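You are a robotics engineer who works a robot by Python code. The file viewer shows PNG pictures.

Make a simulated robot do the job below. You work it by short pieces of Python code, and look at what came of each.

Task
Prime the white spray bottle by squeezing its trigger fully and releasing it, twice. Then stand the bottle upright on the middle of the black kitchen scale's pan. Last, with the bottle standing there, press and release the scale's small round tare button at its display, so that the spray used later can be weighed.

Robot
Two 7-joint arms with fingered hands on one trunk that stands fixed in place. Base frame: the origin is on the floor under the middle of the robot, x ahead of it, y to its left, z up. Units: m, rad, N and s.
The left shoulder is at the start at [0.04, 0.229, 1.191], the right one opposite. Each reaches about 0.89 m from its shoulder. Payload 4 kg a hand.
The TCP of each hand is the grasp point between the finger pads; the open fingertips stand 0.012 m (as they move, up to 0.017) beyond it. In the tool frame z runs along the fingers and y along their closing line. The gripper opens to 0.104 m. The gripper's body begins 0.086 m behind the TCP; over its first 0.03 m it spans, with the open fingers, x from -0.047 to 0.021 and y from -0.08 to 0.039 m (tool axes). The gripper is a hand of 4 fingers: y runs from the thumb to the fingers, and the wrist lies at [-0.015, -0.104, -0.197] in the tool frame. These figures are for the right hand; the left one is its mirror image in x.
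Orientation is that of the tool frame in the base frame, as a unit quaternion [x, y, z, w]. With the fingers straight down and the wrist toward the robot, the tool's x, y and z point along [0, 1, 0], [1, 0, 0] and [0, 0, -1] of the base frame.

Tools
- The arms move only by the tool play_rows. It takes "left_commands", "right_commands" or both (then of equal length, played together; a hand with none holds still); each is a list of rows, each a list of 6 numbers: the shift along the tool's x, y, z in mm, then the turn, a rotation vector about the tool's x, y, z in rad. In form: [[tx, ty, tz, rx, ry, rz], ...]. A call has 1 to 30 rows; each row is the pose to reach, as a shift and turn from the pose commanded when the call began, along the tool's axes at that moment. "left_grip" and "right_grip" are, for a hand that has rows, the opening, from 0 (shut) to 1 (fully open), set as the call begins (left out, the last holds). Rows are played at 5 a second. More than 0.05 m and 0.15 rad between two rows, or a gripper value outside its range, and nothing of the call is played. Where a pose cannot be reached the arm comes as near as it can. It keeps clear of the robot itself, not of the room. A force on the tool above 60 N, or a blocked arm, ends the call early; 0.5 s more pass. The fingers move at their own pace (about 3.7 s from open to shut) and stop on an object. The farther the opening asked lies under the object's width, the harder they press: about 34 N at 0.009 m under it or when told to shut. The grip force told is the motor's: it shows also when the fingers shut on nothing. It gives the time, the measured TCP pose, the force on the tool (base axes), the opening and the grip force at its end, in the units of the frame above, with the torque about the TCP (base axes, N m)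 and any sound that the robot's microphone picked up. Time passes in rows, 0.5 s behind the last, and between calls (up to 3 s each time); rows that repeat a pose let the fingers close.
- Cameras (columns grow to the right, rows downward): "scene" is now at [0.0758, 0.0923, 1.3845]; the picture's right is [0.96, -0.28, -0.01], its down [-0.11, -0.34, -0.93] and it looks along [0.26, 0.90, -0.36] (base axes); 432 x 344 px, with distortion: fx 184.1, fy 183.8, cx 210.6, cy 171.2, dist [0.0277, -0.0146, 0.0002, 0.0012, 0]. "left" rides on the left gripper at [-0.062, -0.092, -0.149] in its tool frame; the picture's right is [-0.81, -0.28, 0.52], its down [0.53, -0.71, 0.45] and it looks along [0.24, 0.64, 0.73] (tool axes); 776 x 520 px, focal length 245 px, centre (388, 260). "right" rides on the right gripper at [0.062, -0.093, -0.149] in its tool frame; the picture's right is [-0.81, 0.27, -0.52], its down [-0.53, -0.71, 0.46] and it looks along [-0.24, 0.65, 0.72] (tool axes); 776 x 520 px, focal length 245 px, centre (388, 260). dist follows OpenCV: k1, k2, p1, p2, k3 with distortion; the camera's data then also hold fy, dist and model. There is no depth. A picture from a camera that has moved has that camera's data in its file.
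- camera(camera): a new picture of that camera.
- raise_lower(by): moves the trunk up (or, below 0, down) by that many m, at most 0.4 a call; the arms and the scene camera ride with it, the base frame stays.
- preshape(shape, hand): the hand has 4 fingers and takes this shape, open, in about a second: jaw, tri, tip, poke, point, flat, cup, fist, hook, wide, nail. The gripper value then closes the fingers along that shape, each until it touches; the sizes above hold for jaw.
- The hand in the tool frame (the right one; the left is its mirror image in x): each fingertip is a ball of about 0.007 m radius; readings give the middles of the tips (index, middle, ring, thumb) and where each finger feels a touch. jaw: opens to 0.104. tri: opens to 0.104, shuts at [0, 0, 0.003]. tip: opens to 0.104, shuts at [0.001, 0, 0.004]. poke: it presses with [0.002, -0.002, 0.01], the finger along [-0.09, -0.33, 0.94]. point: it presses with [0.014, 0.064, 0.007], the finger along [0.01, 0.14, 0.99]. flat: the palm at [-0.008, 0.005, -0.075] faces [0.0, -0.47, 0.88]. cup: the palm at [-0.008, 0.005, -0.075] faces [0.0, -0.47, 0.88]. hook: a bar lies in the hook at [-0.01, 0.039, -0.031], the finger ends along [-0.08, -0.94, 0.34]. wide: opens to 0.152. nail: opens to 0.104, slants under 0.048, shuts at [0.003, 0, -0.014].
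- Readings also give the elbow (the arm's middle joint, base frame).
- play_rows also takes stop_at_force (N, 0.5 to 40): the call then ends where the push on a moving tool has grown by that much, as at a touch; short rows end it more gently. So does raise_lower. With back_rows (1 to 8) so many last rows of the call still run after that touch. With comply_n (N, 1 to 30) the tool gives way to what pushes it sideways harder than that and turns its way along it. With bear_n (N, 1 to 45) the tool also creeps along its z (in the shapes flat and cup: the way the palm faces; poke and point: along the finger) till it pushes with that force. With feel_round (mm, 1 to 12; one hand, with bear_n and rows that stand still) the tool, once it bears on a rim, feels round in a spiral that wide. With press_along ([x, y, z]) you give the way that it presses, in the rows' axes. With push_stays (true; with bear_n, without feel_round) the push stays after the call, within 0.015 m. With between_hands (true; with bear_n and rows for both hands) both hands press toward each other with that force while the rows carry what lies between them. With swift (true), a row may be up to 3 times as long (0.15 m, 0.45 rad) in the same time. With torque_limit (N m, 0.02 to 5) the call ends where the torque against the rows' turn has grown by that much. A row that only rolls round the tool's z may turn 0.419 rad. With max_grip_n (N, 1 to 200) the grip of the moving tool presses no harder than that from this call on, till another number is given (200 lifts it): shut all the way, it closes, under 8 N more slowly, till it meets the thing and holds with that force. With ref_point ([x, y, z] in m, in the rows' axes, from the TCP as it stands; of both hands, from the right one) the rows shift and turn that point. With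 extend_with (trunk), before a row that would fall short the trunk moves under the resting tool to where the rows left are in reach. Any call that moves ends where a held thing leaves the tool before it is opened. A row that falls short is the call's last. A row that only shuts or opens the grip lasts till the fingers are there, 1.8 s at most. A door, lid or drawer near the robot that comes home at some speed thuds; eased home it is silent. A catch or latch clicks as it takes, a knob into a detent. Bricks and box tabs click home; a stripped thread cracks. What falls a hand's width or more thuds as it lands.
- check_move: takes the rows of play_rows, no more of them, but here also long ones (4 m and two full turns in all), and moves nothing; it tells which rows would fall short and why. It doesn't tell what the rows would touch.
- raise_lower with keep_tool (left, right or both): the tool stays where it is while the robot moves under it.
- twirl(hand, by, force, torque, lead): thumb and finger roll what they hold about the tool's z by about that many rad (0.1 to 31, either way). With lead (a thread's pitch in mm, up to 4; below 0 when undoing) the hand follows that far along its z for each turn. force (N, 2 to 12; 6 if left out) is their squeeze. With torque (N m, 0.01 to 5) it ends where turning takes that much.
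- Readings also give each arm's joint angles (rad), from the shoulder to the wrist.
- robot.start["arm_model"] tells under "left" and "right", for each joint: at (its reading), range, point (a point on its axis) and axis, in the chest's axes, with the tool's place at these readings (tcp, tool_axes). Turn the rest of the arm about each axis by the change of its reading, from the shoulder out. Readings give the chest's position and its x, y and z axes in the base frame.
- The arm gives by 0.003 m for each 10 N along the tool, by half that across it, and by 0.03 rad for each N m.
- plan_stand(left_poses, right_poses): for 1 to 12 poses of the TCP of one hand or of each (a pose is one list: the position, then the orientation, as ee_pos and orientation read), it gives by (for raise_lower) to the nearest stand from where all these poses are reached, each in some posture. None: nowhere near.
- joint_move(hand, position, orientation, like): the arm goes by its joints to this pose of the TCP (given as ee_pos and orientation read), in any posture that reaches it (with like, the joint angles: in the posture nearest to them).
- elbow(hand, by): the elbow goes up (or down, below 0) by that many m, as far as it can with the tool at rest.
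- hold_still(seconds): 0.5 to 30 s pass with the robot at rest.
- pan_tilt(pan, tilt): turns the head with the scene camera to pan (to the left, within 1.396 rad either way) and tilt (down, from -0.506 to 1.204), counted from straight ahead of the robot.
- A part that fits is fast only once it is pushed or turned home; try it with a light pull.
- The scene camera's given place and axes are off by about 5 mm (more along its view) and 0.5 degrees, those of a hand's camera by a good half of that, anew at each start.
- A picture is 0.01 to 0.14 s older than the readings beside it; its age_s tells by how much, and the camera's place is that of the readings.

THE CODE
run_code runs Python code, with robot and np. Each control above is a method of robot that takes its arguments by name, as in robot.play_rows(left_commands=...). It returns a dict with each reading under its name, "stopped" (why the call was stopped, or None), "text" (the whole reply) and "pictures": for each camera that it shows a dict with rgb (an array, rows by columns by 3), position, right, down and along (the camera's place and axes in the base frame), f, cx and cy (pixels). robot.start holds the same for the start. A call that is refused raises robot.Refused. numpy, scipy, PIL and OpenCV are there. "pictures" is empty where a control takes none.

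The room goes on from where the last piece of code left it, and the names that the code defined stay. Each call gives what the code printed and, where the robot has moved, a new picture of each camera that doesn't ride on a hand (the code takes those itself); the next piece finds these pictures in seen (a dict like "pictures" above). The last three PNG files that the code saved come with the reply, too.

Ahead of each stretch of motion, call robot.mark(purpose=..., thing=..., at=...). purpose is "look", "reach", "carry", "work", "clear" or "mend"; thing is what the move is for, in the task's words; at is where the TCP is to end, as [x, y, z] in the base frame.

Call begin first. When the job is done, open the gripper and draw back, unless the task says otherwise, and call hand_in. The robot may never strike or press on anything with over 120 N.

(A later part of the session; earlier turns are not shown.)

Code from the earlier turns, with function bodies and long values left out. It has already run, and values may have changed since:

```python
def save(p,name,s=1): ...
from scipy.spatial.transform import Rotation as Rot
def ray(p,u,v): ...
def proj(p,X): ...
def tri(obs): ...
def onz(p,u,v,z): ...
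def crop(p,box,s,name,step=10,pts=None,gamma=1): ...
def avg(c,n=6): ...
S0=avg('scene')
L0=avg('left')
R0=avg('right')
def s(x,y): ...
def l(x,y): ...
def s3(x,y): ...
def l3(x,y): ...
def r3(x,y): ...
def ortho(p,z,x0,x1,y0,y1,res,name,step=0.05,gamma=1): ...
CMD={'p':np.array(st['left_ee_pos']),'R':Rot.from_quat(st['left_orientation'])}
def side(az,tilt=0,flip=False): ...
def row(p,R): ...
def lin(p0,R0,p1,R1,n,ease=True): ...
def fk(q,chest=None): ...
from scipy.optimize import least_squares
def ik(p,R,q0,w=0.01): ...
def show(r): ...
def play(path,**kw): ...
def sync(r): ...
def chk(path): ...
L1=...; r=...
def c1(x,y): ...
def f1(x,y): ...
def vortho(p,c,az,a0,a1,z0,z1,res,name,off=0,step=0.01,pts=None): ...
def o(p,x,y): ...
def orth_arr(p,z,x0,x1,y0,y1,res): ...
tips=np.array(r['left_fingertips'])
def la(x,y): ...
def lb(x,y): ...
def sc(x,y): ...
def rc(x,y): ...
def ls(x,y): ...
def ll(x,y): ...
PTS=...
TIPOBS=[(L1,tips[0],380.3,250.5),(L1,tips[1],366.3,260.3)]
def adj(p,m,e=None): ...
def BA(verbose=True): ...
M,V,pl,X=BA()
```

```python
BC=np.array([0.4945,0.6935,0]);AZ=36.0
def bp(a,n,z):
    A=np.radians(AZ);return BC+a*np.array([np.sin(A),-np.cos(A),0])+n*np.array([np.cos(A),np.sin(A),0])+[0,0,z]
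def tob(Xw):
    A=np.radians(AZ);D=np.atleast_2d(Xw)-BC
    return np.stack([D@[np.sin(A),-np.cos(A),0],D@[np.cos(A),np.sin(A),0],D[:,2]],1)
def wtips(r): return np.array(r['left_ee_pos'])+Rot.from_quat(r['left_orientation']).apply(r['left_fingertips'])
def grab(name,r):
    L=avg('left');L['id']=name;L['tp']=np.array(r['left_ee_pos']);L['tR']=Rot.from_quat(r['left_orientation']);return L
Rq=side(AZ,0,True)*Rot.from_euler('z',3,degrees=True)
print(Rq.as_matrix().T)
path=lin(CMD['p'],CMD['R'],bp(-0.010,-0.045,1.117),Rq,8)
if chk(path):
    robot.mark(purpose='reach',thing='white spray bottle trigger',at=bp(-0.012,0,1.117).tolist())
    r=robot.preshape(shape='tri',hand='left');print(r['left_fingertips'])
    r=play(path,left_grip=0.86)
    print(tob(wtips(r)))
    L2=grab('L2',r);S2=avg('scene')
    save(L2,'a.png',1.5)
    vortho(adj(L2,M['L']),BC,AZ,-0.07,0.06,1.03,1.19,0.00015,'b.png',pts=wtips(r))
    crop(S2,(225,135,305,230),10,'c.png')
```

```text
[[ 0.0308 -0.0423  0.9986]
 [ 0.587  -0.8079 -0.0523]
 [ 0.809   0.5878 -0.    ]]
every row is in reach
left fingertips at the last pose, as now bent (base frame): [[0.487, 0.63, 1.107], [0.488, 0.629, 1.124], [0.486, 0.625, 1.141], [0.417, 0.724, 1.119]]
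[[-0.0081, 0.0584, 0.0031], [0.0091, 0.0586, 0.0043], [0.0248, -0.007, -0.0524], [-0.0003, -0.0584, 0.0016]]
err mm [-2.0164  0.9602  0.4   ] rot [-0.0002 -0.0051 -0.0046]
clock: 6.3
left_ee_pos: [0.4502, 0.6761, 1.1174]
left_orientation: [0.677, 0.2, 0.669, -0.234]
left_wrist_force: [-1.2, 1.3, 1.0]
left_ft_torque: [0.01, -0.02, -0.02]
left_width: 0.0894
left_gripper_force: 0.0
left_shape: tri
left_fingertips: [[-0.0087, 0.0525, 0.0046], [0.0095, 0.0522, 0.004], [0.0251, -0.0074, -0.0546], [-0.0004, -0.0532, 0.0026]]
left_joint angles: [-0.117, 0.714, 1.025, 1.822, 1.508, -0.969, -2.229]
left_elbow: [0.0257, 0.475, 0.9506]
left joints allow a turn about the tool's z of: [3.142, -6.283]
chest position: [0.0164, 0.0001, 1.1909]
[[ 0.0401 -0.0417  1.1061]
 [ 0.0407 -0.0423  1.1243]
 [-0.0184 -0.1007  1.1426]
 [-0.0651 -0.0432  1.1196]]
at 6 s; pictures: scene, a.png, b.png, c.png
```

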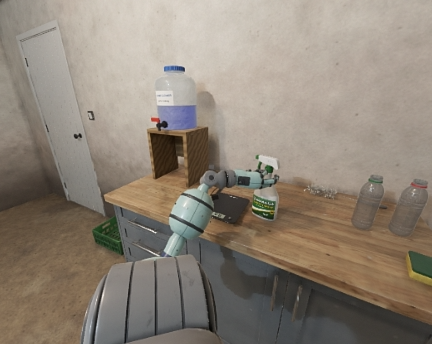

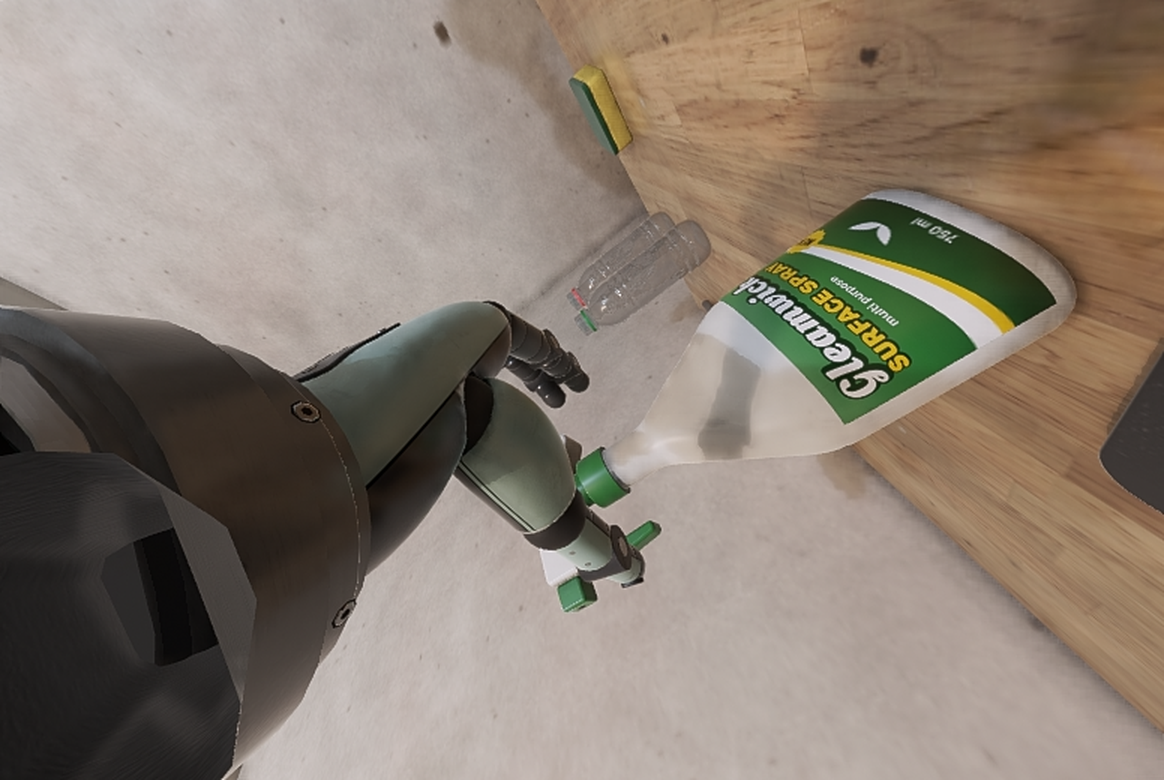

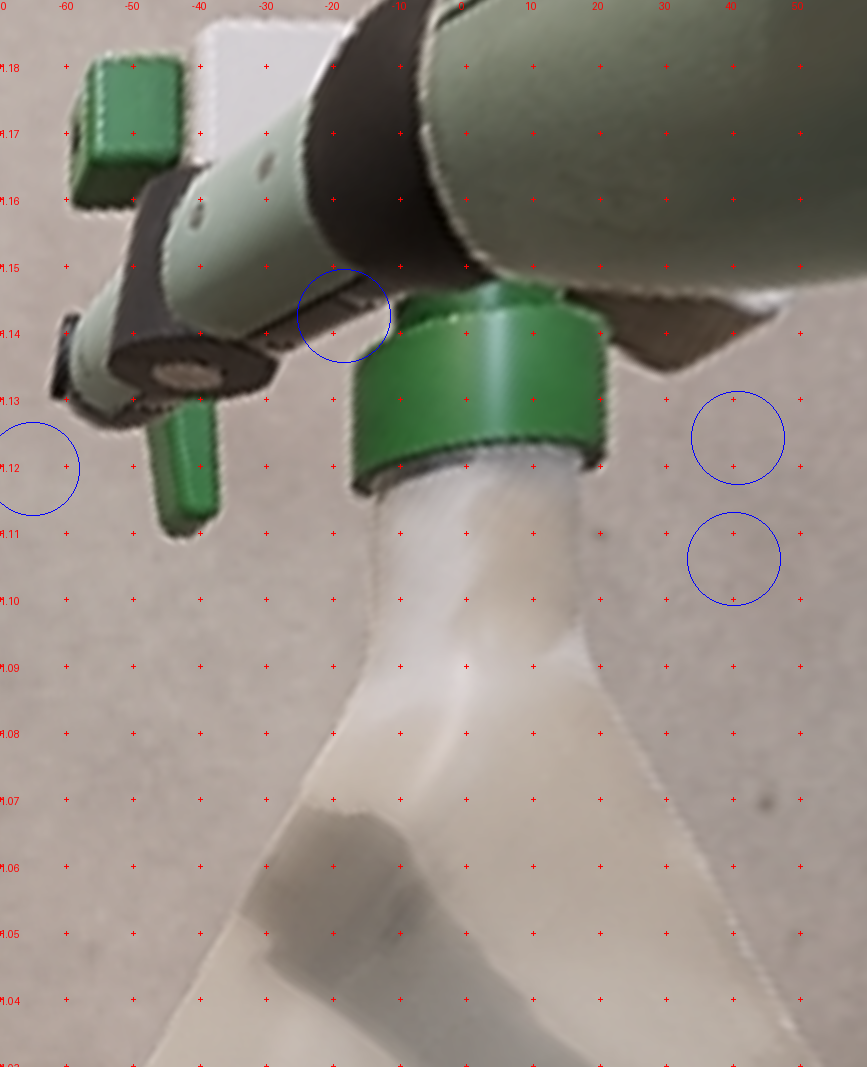

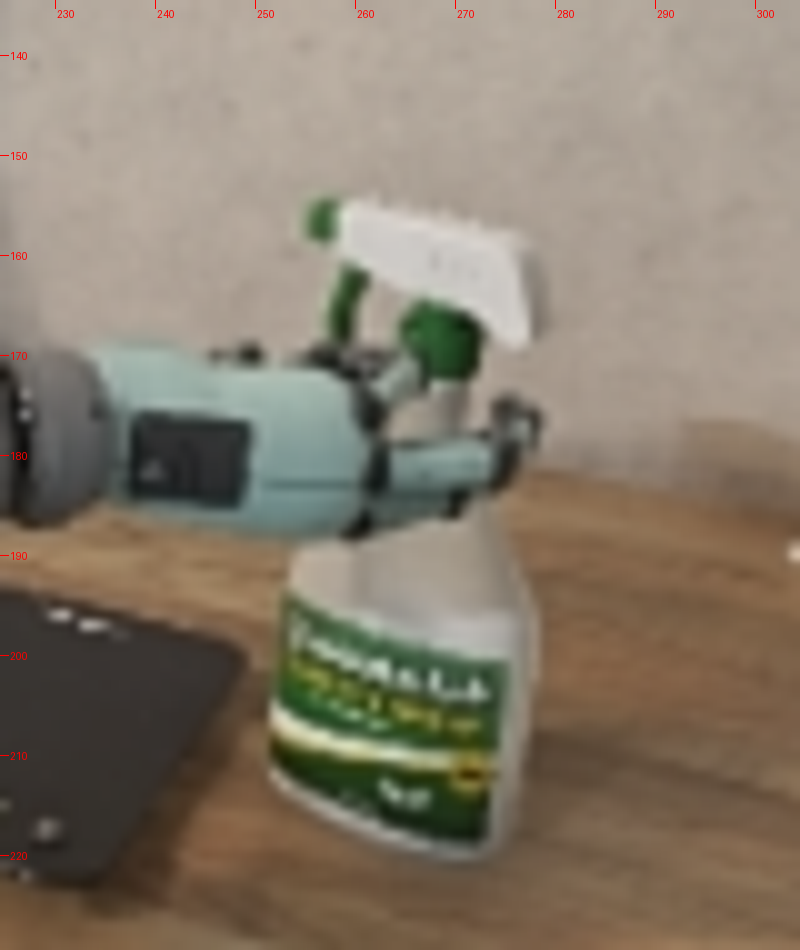

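```python
crop(L2,(470,10,730,300),4,'a.png')
crop(L2,(350,270,460,420),7,'b.png')
crop(L2,(360,30,480,240),5,'c.png')
```

```text
at 6 s; pictures: a.png, b.png, c.png
```

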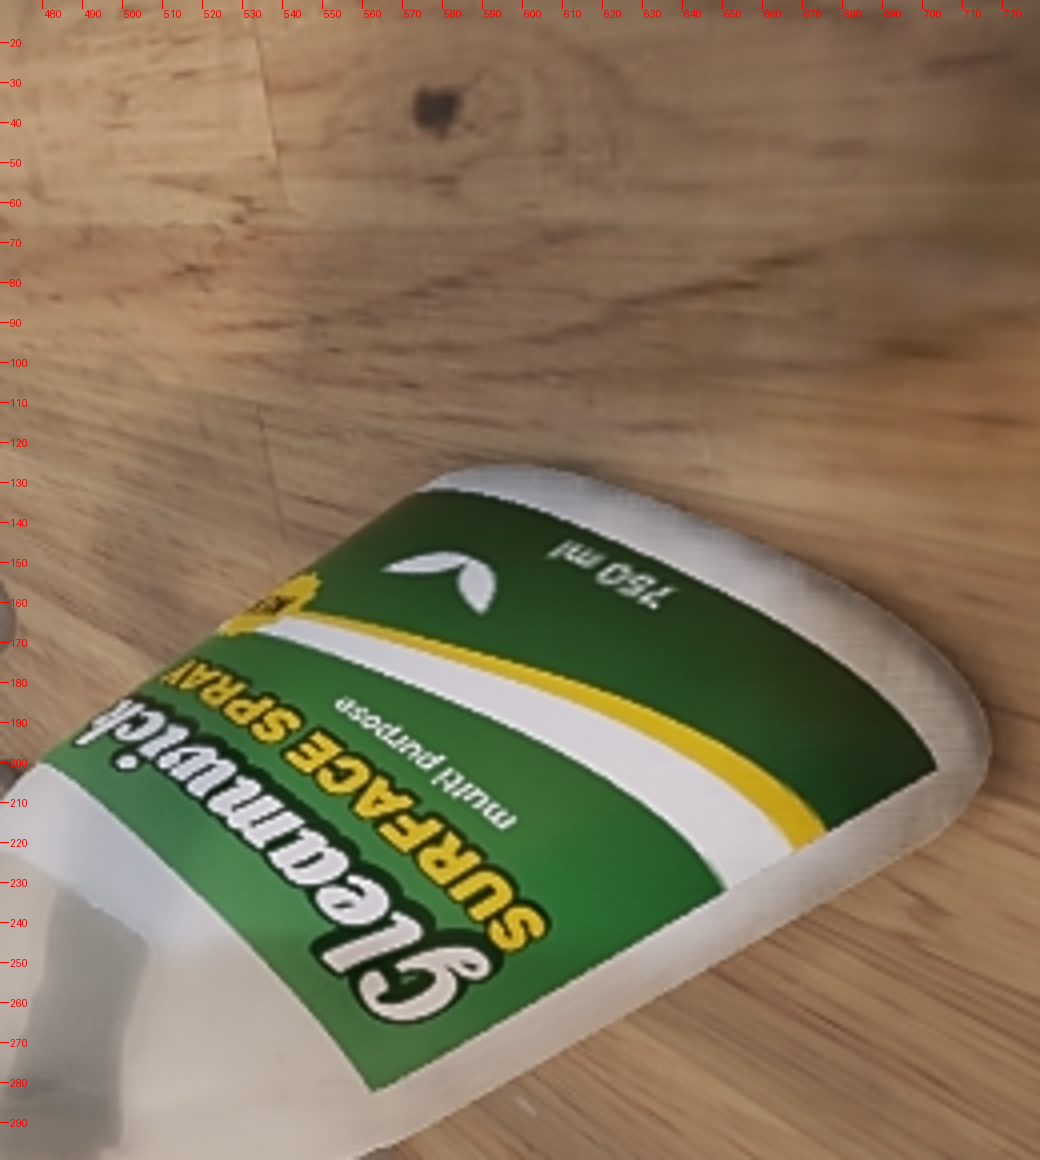

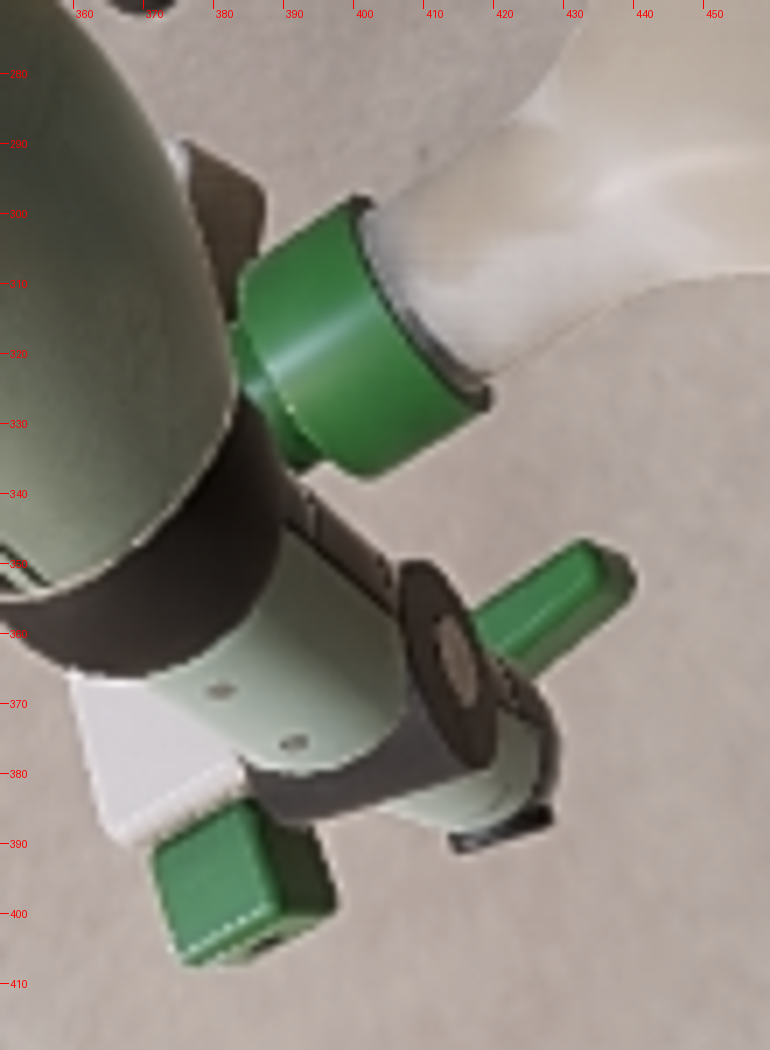

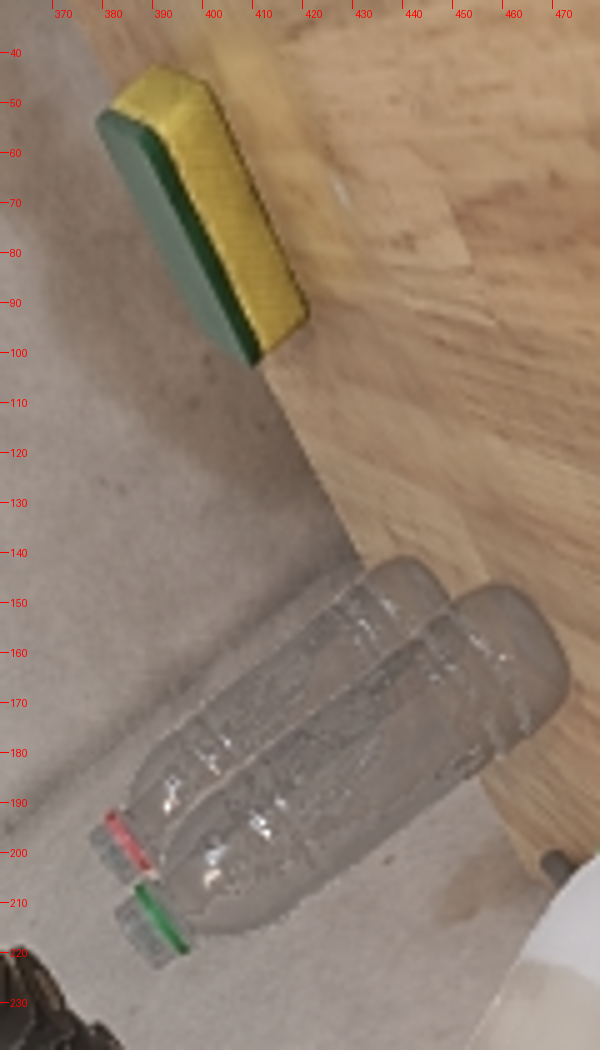

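```python
def a2(x,y): return (L2,470+x/4-.5,10+y/4-.5)
def b2(x,y): return (L2,350+x/7-.5,270+y/7-.5)
def c2(x,y): return (L2,360+x/5-.5,30+y/5-.5)
PTS['c_knot'].append(a2(437,108));PTS['c_spot3'].append(c2(341,191));PTS['red'].append(c2(128,842));PTS['green'].append(c2(162,919))
PTS['leafR']=[ll(709,257),a2(383,572)];PTS['leafL']=[ll(745,362),a2(485,616)];PTS['idot']=[ll(464,299),a2(128,762)]
PTS['zero']=[ll(823,391),a2(611,574)]
PTS['nozzle'].append(b2(245,882));PTS['collar'].append(b2(367,339))
PTS['trigtip']=[s(801,322),l(132,291),c1(599,680),b2(612,565)]
del PTS['G']
M,V,pl,X=BA()
for n in ['nozzle','collar','trigtip','tail','leafR','leafL','idot','zero']: print(n,tob(X[n]))
def circ(c,rad,z,n=40):
    t=np.linspace(0,2*np.pi,n,endpoint=False);return np.stack([c[0]+rad*np.cos(t),c[1]+rad*np.sin(t),np.full(n,z)],1)
cc=X['collar'];pts=np.r_[circ(cc,0.0165,cc[2]-0.0095),circ(cc,0.0165,cc[2]+0.0095)]
crop(V['L2'],(350,270,460,420),6,'a.png',pts=pts)
crop(V['L1'],(370,300,460,420),6,'b.png',pts=pts)
crop(V['L0'],(255,315,325,385),10,'c.png',pts=np.r_[pts,circ(cc,0.0135,1.093)])
```

```text
{'L': array([-0.002 , -0.0008, -0.0045,  0.0023,  0.0007,  0.0019]), 'S': array([ 0.002 , -0.0023,  0.0086,  0.0033,  0.0023, -0.0038]), 'R': array([ 0.0005, -0.0011,  0.0008,  0.0006,  0.002 ,  0.001 ])} plane [ 0.9093 -0.0001  0.0026] [0.002  0.0045 0.0048]
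c_knot2 [0.5754 0.4444 0.9086] [1.6 1.2 1.7] [('L0', -0.0, 0.1), ('L1', 0.1, -0.0), ('S0', -0.1, -0.3), ('R0', 0.1, 0.0)]
c_spot3 [0.6917 0.3971 0.9084] [1.8 1.3 1.8] [('L0', -0.0, -0.1), ('L1', 0.0, -0.1), ('S0', 0.2, 0.3), ('R0', -0.2, -0.1), ('L2', -0.2, 0.1)]
c_spot4 [0.7564 0.6274 0.9091] [2.8 1.8 2.3] [('L1', 0.1, 0.0), ('S0', 0.1, -0.2), ('R0', 0.0, 0.0)]
c_spot5 [0.7471 0.2344 0.908 ] [2.2 1.7 2.1] [('L0', -0.2, -0.0), ('L1', 0.1, -0.1), ('R0', 0.0, -0.1)]
c_spot6 [0.8876 0.27   0.9081] [3.3 1.8 2.3] [('L0', -0.1, 0.1), ('R0', 0.1, 0.1)]
c_knot [0.4592 0.5993 0.909 ] [1.7 1.2 1.8] [('S0', 0.1, 0.2), ('L1', 0.5, -0.1), ('L2', -0.0, 0.2)]
c_dot [0.3706 0.6052 0.909 ] [1.9 1.3 1.9] [('L0', 0.2, -0.3), ('L1', 0.0, 0.1)]
c_spot7 [0.4181 0.556  0.9089] [1.8 1.2 1.8] [('L1', 0.0, 0.0), ('S0', 0.2, -0.1)]
c_spot1 [0.3117 0.6173 0.9091] [2.2 1.9 2. ] [('S0', 0.0, -0.1), ('L0', 0.1, 0.0)]
c_spot2 [0.2715 0.6282 0.9091] [2.3 1.9 2.1] [('S0', 0.1, -0.4), ('L0', 0.1, 0.1)]
red [0.9176 0.4523 1.1077] [3.3 1.2 1.6] [('L0', -0.1, 0.0), ('L1', -0.1, 0.0), ('S0', 0.0, 0.0), ('L2', 0.0, -0.1)]
green [0.819  0.5231 1.1077] [3.1 1.2 1.4] [('L1', -0.1, 0.1), ('S0', -0.0, -0.2), ('L2', 0.1, -0.2)]
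T [0.3332 0.6941 0.9312] [2.6 4.5 5.3] [('S0', 0.0, 0.1), ('L0', -0.1, 0.2), ('L1', -0.0, -0.1)]
logo [0.4186 0.8605 0.927 ] [3.3 6.2 4.5] [('S0', -0.1, -0.2), ('L0', 0.0, -0.1), ('L1', 0.0, 0.0)]
dispUR [0.3229 0.7179 0.9307] [2.8 6.7 7.2] [('L0', -0.2, 0.3), ('L1', 0.0, -0.1)]
disp [0.2932 0.7346 0.927 ] [2.5 5.8 6.4] [('S0', -0.3, -0.1), ('L0', 0.0, -0.1)]
trigtip [0.4682 0.7265 1.1108] [1.7 1.3 1. ] [('S0', -0.3, 0.4), ('L0', 0.1, -0.5), ('L1', -0.2, 0.5), ('L2', 0.0, -0.2)]
nozzle [0.4617 0.7344 1.1684] [1.8 1.4 1. ] [('S0', 0.2, 0.4), ('L1', 0.2, -0.4), ('L2', -0.1, 0.3)]
collar [0.492  0.6926 1.1271] [1.8 1.2 1. ] [('S0', -0.1, 0.1), ('L1', -0.5, 0.3), ('L2', 0.1, -0.4)]
tail [0.5148 0.6657 1.1355] [4.9 3.5 1.4] [('S0', -0.0, -0.0), ('L1', 0.0, -0.0)]
leafR [0.4852 0.6549 0.9435] [1.9 1.2 1.7] [('L1', -0.1, 0.1), ('L2', 0.0, -0.1)]
leafL [0.4723 0.6723 0.9427] [1.9 1.2 1.7] [('L1', -0.1, 0.0), ('L2', 0.0, -0.0)]
idot [0.4828 0.6567 1.0001] [1.8 1.1 1.3] [('L1', -0.1, 0.0), ('L2', 0.0, -0.1)]
zero [0.4679 0.6782 0.9274] [2.  1.2 1.8] [('L1', 0.1, -0.0), ('L2', -0.0, 0.1)]
nozzle [[-0.0524 -0.0025  1.1684]]
collar [[-0.0007 -0.0026  1.1271]]
trigtip [[-0.0421 -0.0019  1.1108]]
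tail [[0.0344 0.     1.1355]]
leafR [[ 0.0257 -0.0302  0.9435]]
leafL [[ 0.0041 -0.0305  0.9427]]
idot [[ 0.0229 -0.0311  1.0001]]
zero [[-0.0033 -0.0305  0.9274]]
at 6 s; pictures: a.png, b.png, c.png
```

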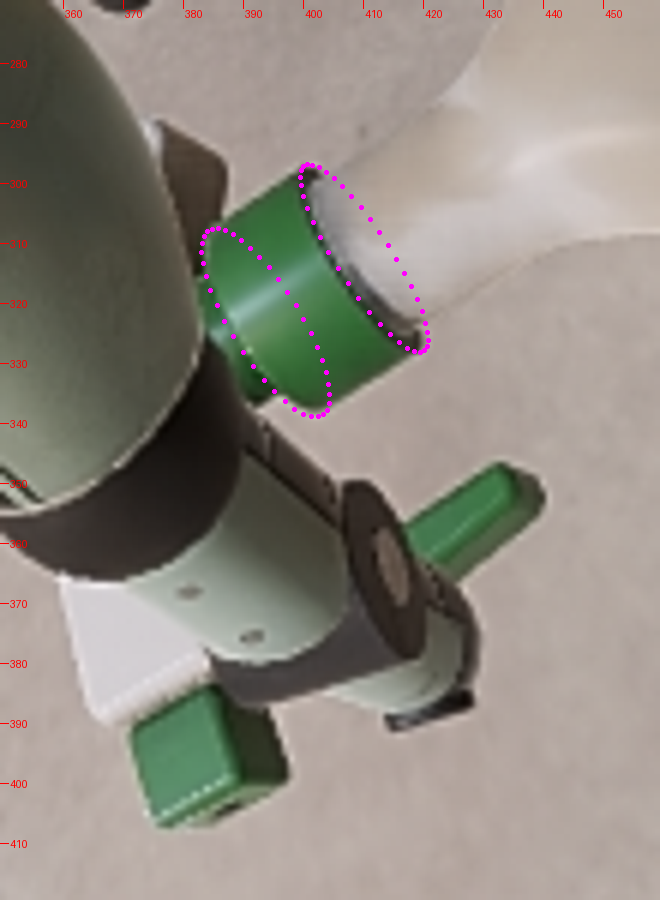

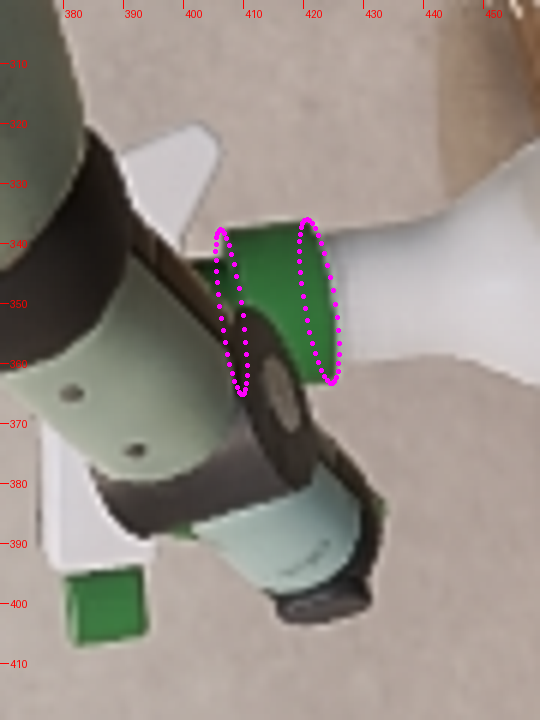

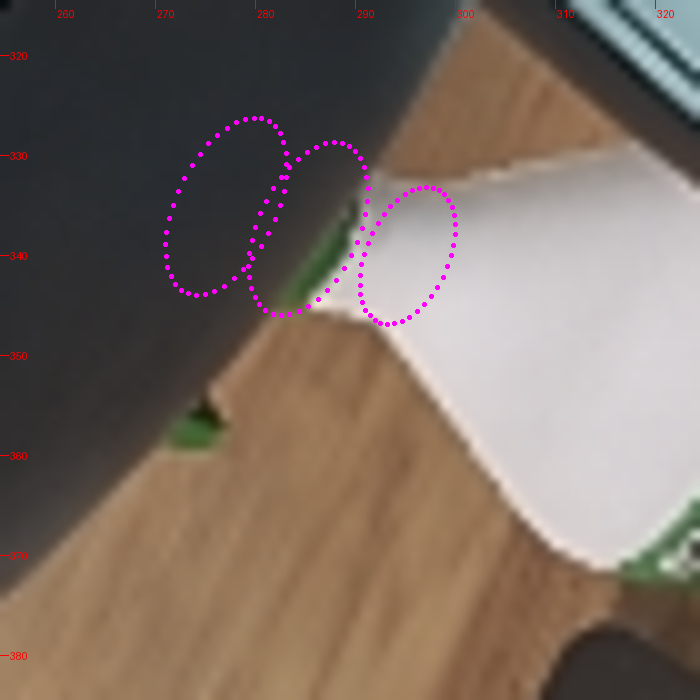

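```python
BC=np.array([0.4925,0.6928,0]);AZ=36.0
OFF=np.array([0.0015,-0.0003,-0.0004])
Rq=side(AZ,0,True)*Rot.from_euler('z',4,degrees=True)
tgt=bp(-0.0145,-0.002,1.1185)
robot.mark(purpose='reach',thing='white spray bottle trigger',at=tgt.tolist())
r=play(lin(CMD['p'],CMD['R'],tgt+OFF,Rq,6),left_grip=0.70)
print(tob(wtips(r)))
def look(name,r):
    L=grab(name,r);S=avg('scene')
    save(L,'a.png',1.5)
    vortho(adj(L,M['L']),BC,AZ,-0.07,0.06,1.06,1.19,0.00015,'b.png',pts=wtips(r))
    crop(S,(205,135,305,230),9,'c.png')
    return L,S
L3,S3=look('L3',r)
```

```text
err mm [-1.8591 -0.3552 -0.5   ] rot [ 0.001  -0.0074 -0.0012]
clock: 7.9
left_ee_pos: [0.482, 0.7027, 1.1176]
left_orientation: [0.677, 0.195, 0.667, -0.241]
left_wrist_force: [-0.3, 0.6, -0.5]
left_ft_torque: [0.0, -0.02, -0.01]
left_width: 0.074
left_gripper_force: 0.0
left_shape: tri
left_fingertips: [[-0.0082, 0.0439, 0.004], [0.0089, 0.0435, 0.0042], [0.0248, -0.0071, -0.056], [0.0005, -0.0438, 0.0028]]
left_joint angles: [-0.028, 0.796, 0.93, 1.665, 1.522, -0.941, -2.299]
left_elbow: [0.0523, 0.4921, 0.9682]
left joints allow a turn about the tool's z of: [5.061, -6.283]
chest position: [0.0163, -0.0001, 1.1909]
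[[ 0.0291  0.0013  1.1065]
 [ 0.0298  0.0014  1.1236]
 [-0.0197 -0.0588  1.1424]
 [-0.0578  0.0002  1.121 ]]
at 8 s; pictures: scene, a.png, b.png, c.png
```

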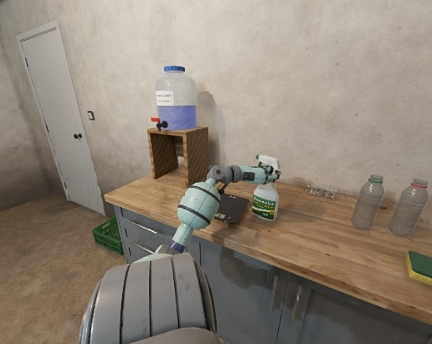

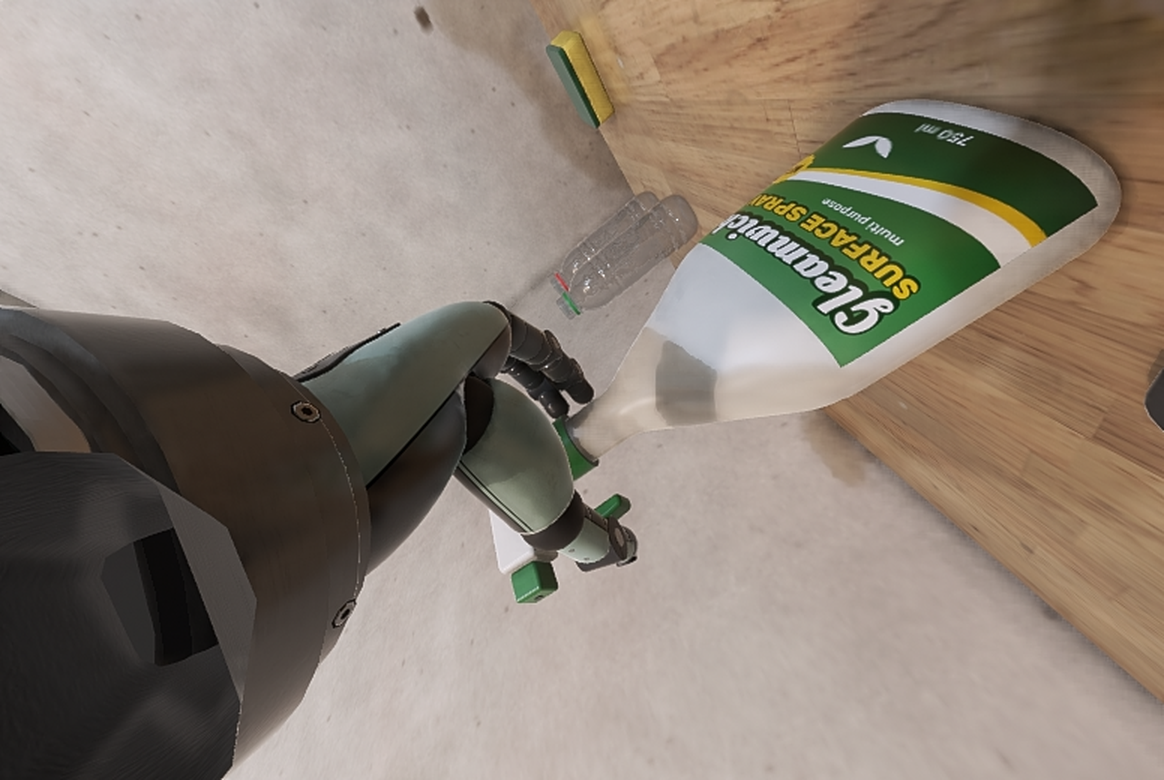

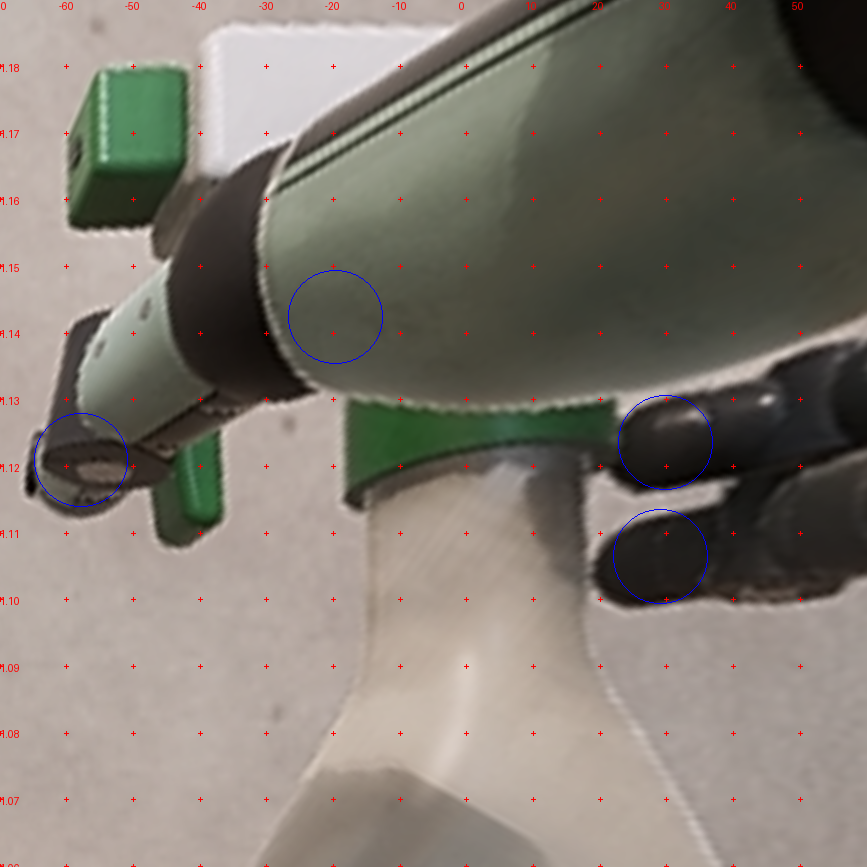

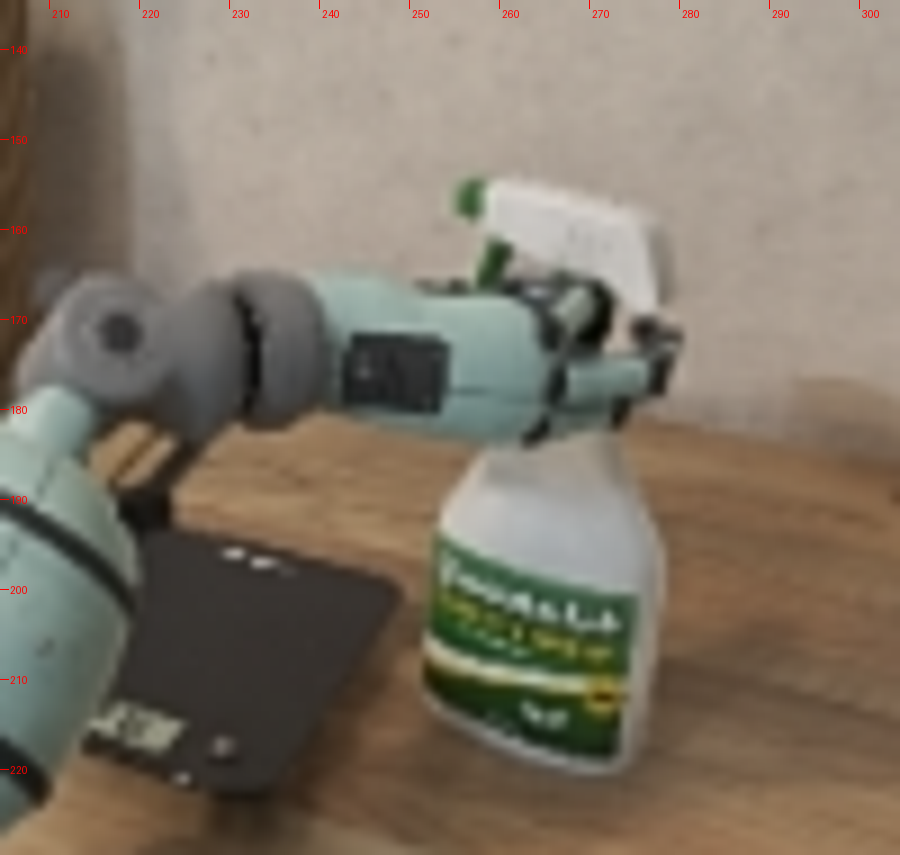

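```python
def stroke(a_list,z=1.119,n=-0.002): return [(bp(a/1000,n,z)+OFF,Rq) for a in a_list]
robot.mark(purpose='work',thing='white spray bottle trigger',at=bp(-0.008,-0.002,1.119).tolist())
r=play(stroke([-14.8,-14.3,-12.5,-10.5,-9,-8,-8,-8]),left_grip=0.30,max_grip_n=20)
print(tob(wtips(r)))
L4,S4=look('L4',r)
```

```text
err mm [-2.7797  0.4034 -1.6   ] rot [-0.003   0.0002 -0.0022]
clock: 10.5
left_ee_pos: [0.4849, 0.6982, 1.117]
left_orientation: [0.68, 0.195, 0.664, -0.24]
left_wrist_force: [-1.5, 0.2, -0.1]
left_mean force: [-0.75, 0.75, -0.02]
left_ft_torque: [-0.09, -0.03, 0.02]
left_width: 0.0391
left_gripper_force: 19.7
left_shape: tri
left_fingertips: [[-0.0091, 0.0257, 0.0042], [0.0086, 0.0263, 0.0042], [0.0254, -0.0056, -0.065], [-0.0008, -0.0299, 0.0027]]
left_touch: [[-0.0086, 0.0214, 0.0036], [0.0089, 0.0226, 0.0029], -, [0.0029, -0.0259, 0.0028]]
left_joint angles: [-0.028, 0.798, 0.916, 1.677, 1.503, -0.932, -2.272]
left_elbow: [0.0523, 0.4921, 0.9682]
left joints allow a turn about the tool's z of: [5.061, -6.283]
chest position: [0.0162, 0.0, 1.1909]
heard: click
[[ 0.0162  0.0011  1.1062]
 [ 0.018   0.0012  1.1238]
 [-0.0129 -0.0679  1.1428]
 [-0.0387 -0.0002  1.1182]]
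at 11 s; pictures: scene, a.png, b.png, c.png
```

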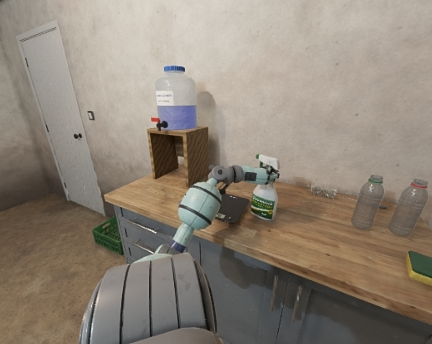

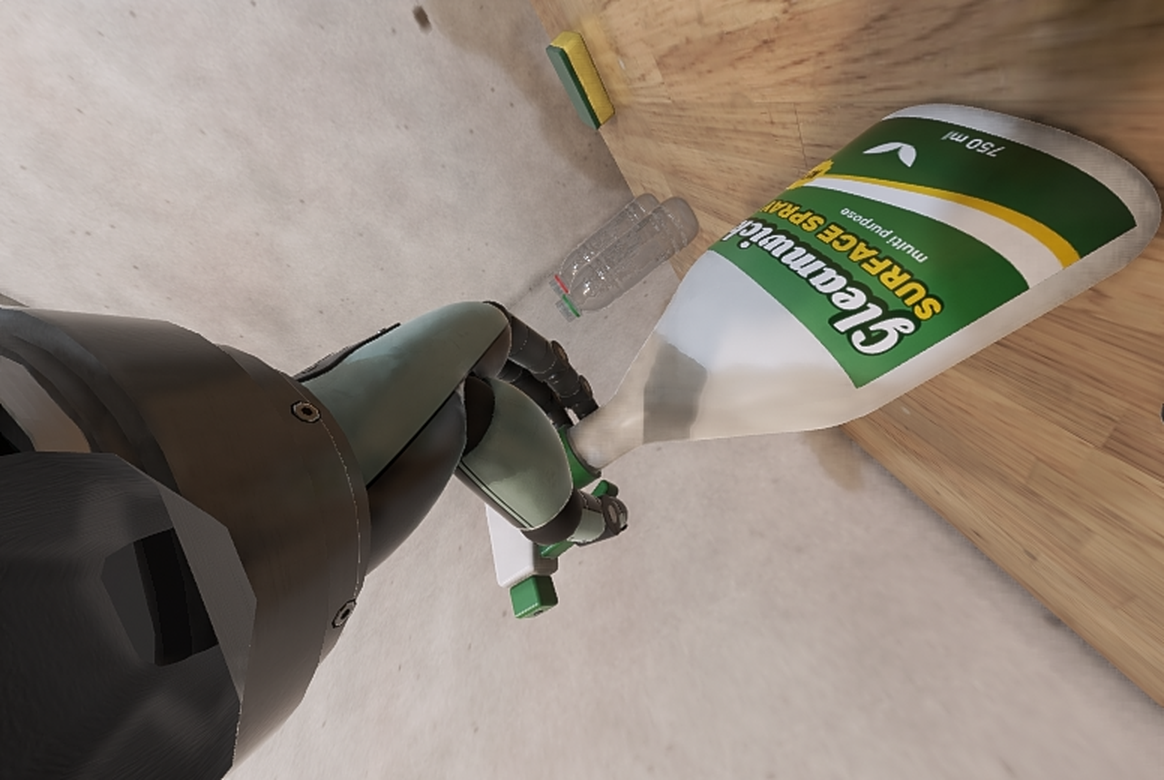

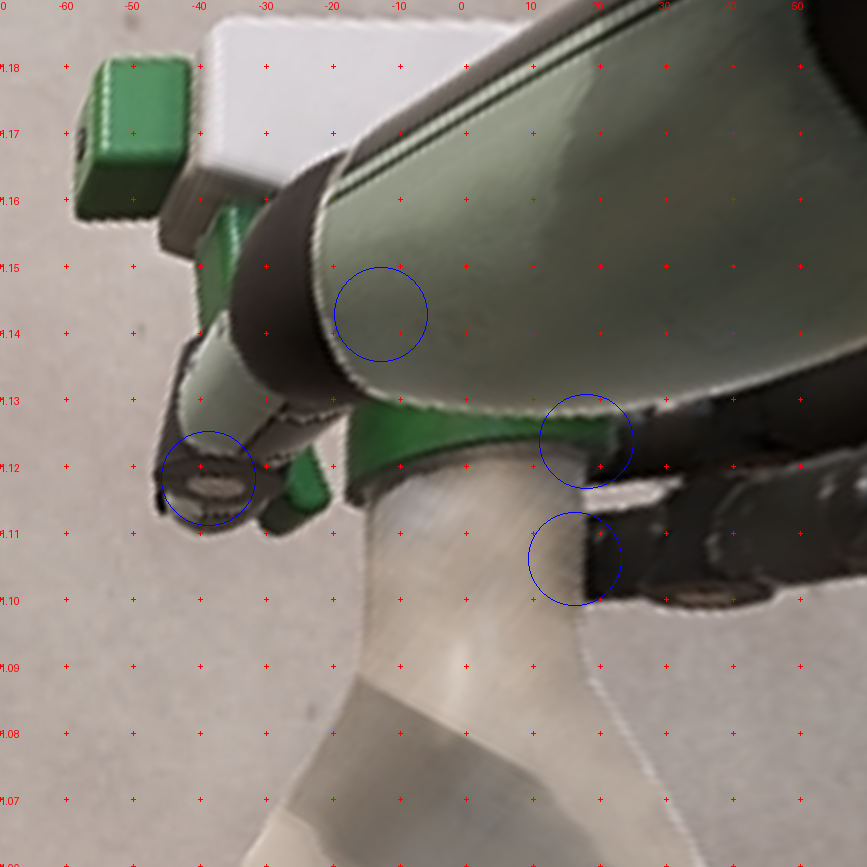

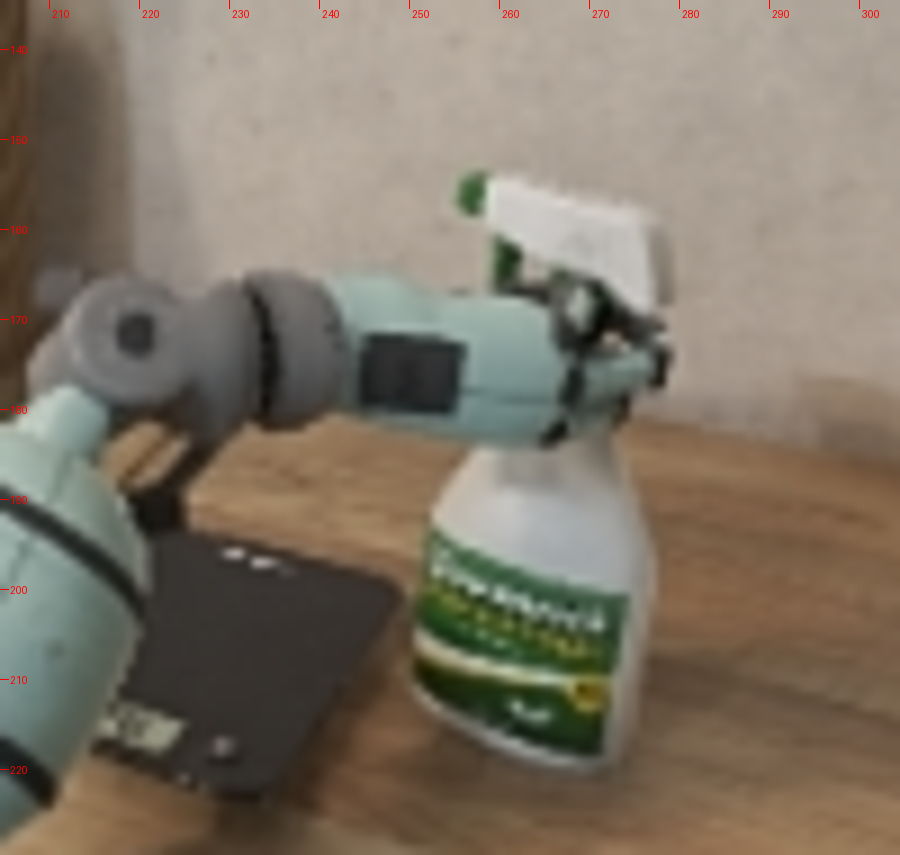

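```python
r=play(stroke([-8,-8]),left_grip=0.25,max_grip_n=30)
print(tob(wtips(r)))
L5,S5=look('L5',r)
```

```text
err mm [-2.0797 -0.6966  0.    ] rot [-0.0047 -0.0034  0.0004]
clock: 12.0
left_ee_pos: [0.4856, 0.6971, 1.1186]
left_orientation: [0.679, 0.197, 0.665, -0.24]
left_wrist_force: [-0.1, 0.1, 3.3]
left_mean force: [-0.23, 0.47, 0.45]
left_ft_torque: [-0.22, -0.15, 0.02]
left_width: 0.034
left_gripper_force: 30.9
left_shape: tri
left_fingertips: [[-0.0091, 0.0257, 0.0042], [0.008, 0.0263, 0.0041], [0.0249, -0.0036, -0.066], [-0.0008, -0.0299, 0.0027]]
left_touch: [[-0.0089, 0.0206, 0.0041], [0.0087, 0.0223, 0.0026], -, [0.0007, -0.0257, 0.0036]]
left_joint angles: [-0.026, 0.794, 0.916, 1.679, 1.504, -0.929, -2.272]
left_elbow: [0.0546, 0.4922, 0.968]
left joints allow a turn about the tool's z of: [5.061, -6.283]
chest position: [0.0161, -0.0003, 1.1909]
[[ 0.0175  0.0012  1.1079]
 [ 0.0192  0.0011  1.1249]
 [-0.0095 -0.0691  1.1437]
 [-0.0374 -0.0004  1.1197]]
at 12 s; pictures: scene, a.png, b.png, c.png
```

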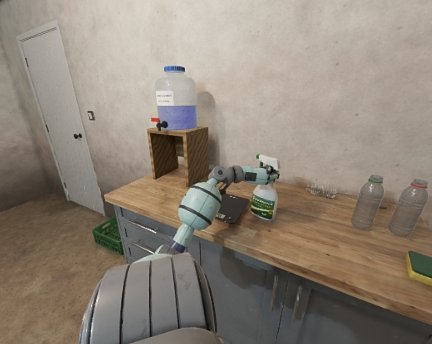

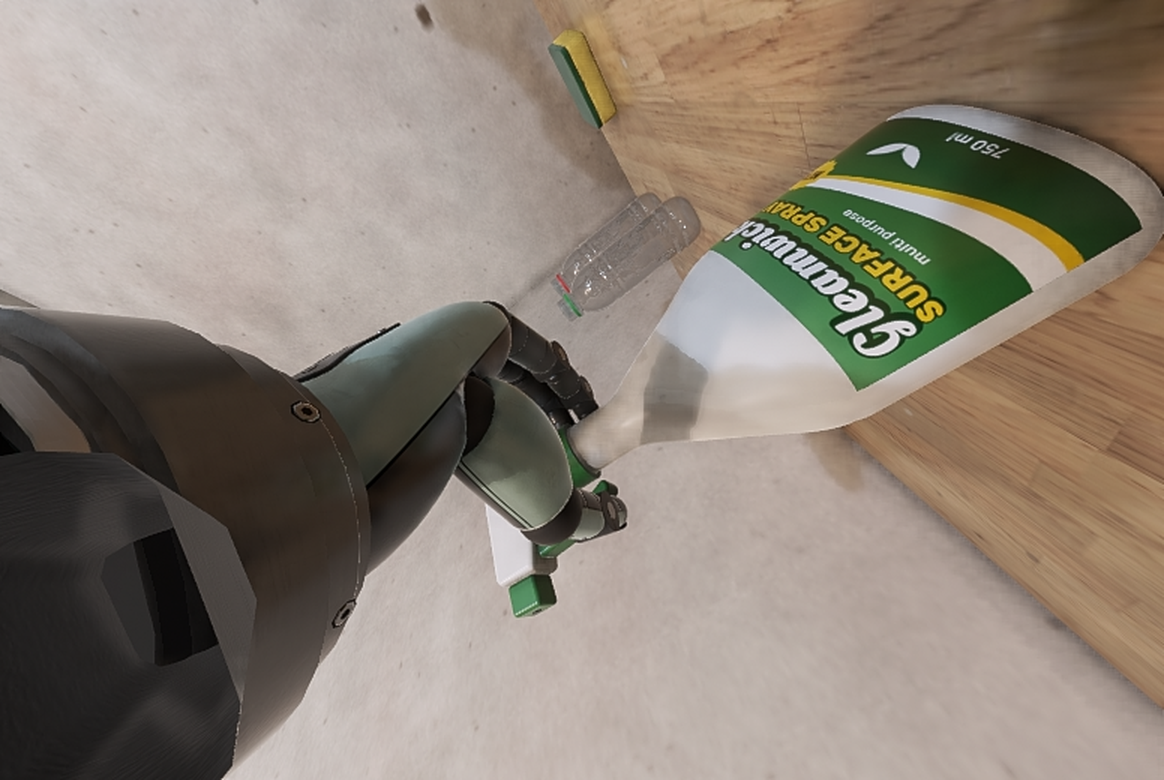

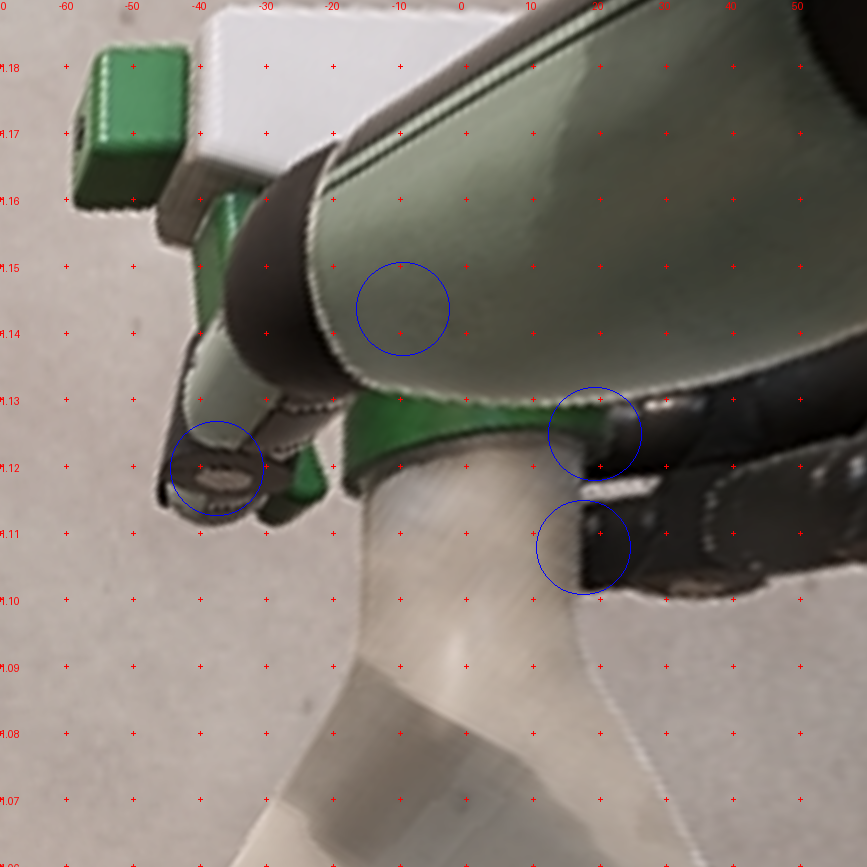

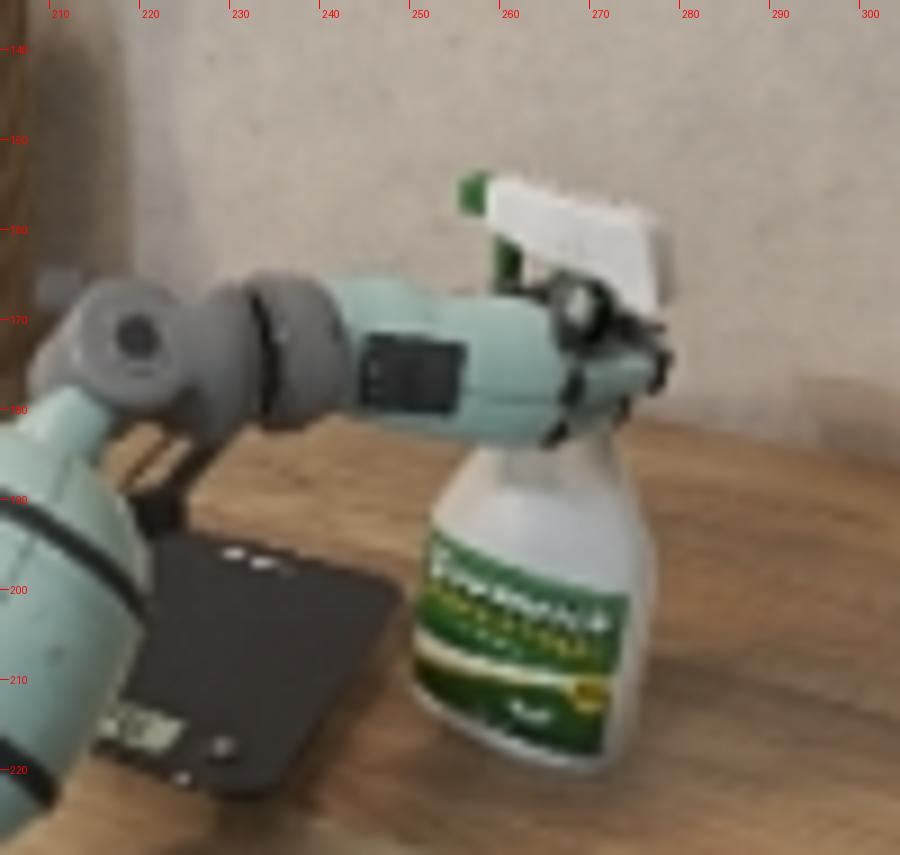

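```python
robot.mark(purpose='work',thing='white spray bottle trigger',at=bp(-0.018,-0.002,1.119).tolist())
r=play(stroke([-8,-8.5,-10,-12.5,-15,-17,-18,-18]),left_grip=0.74)
print(tob(wtips(r)))
L6,S6=look('L6',r)
```

```text
err mm [-1.5018 -0.5867 -1.4   ] rot [-0.0007  0.0024  0.0001]
clock: 15.1
left_ee_pos: [0.4803, 0.7053, 1.1172]
left_orientation: [0.681, 0.195, 0.664, -0.242]
left_wrist_force: [0.3, -0.2, 0.1]
left_ft_torque: [-0.04, -0.04, 0.02]
left_width: 0.0775
left_gripper_force: 0.0
left_shape: tri
left_fingertips: [[-0.0089, 0.0452, 0.0033], [0.0084, 0.0458, 0.0038], [0.0249, -0.0064, -0.0562], [-0.0008, -0.0457, 0.0023]]
left_joint angles: [-0.031, 0.799, 0.937, 1.658, 1.524, -0.949, -2.3]
left_elbow: [0.0514, 0.4929, 0.9687]
left joints allow a turn about the tool's z of: [5.061, -6.283]
chest position: [0.0164, -0.0002, 1.1909]
[[ 0.0272  0.0008  1.1051]
 [ 0.029   0.0013  1.1223]
 [-0.0219 -0.0587  1.1426]
 [-0.0629 -0.0002  1.1196]]
at 15 s; pictures: scene, a.png, b.png, c.png
```

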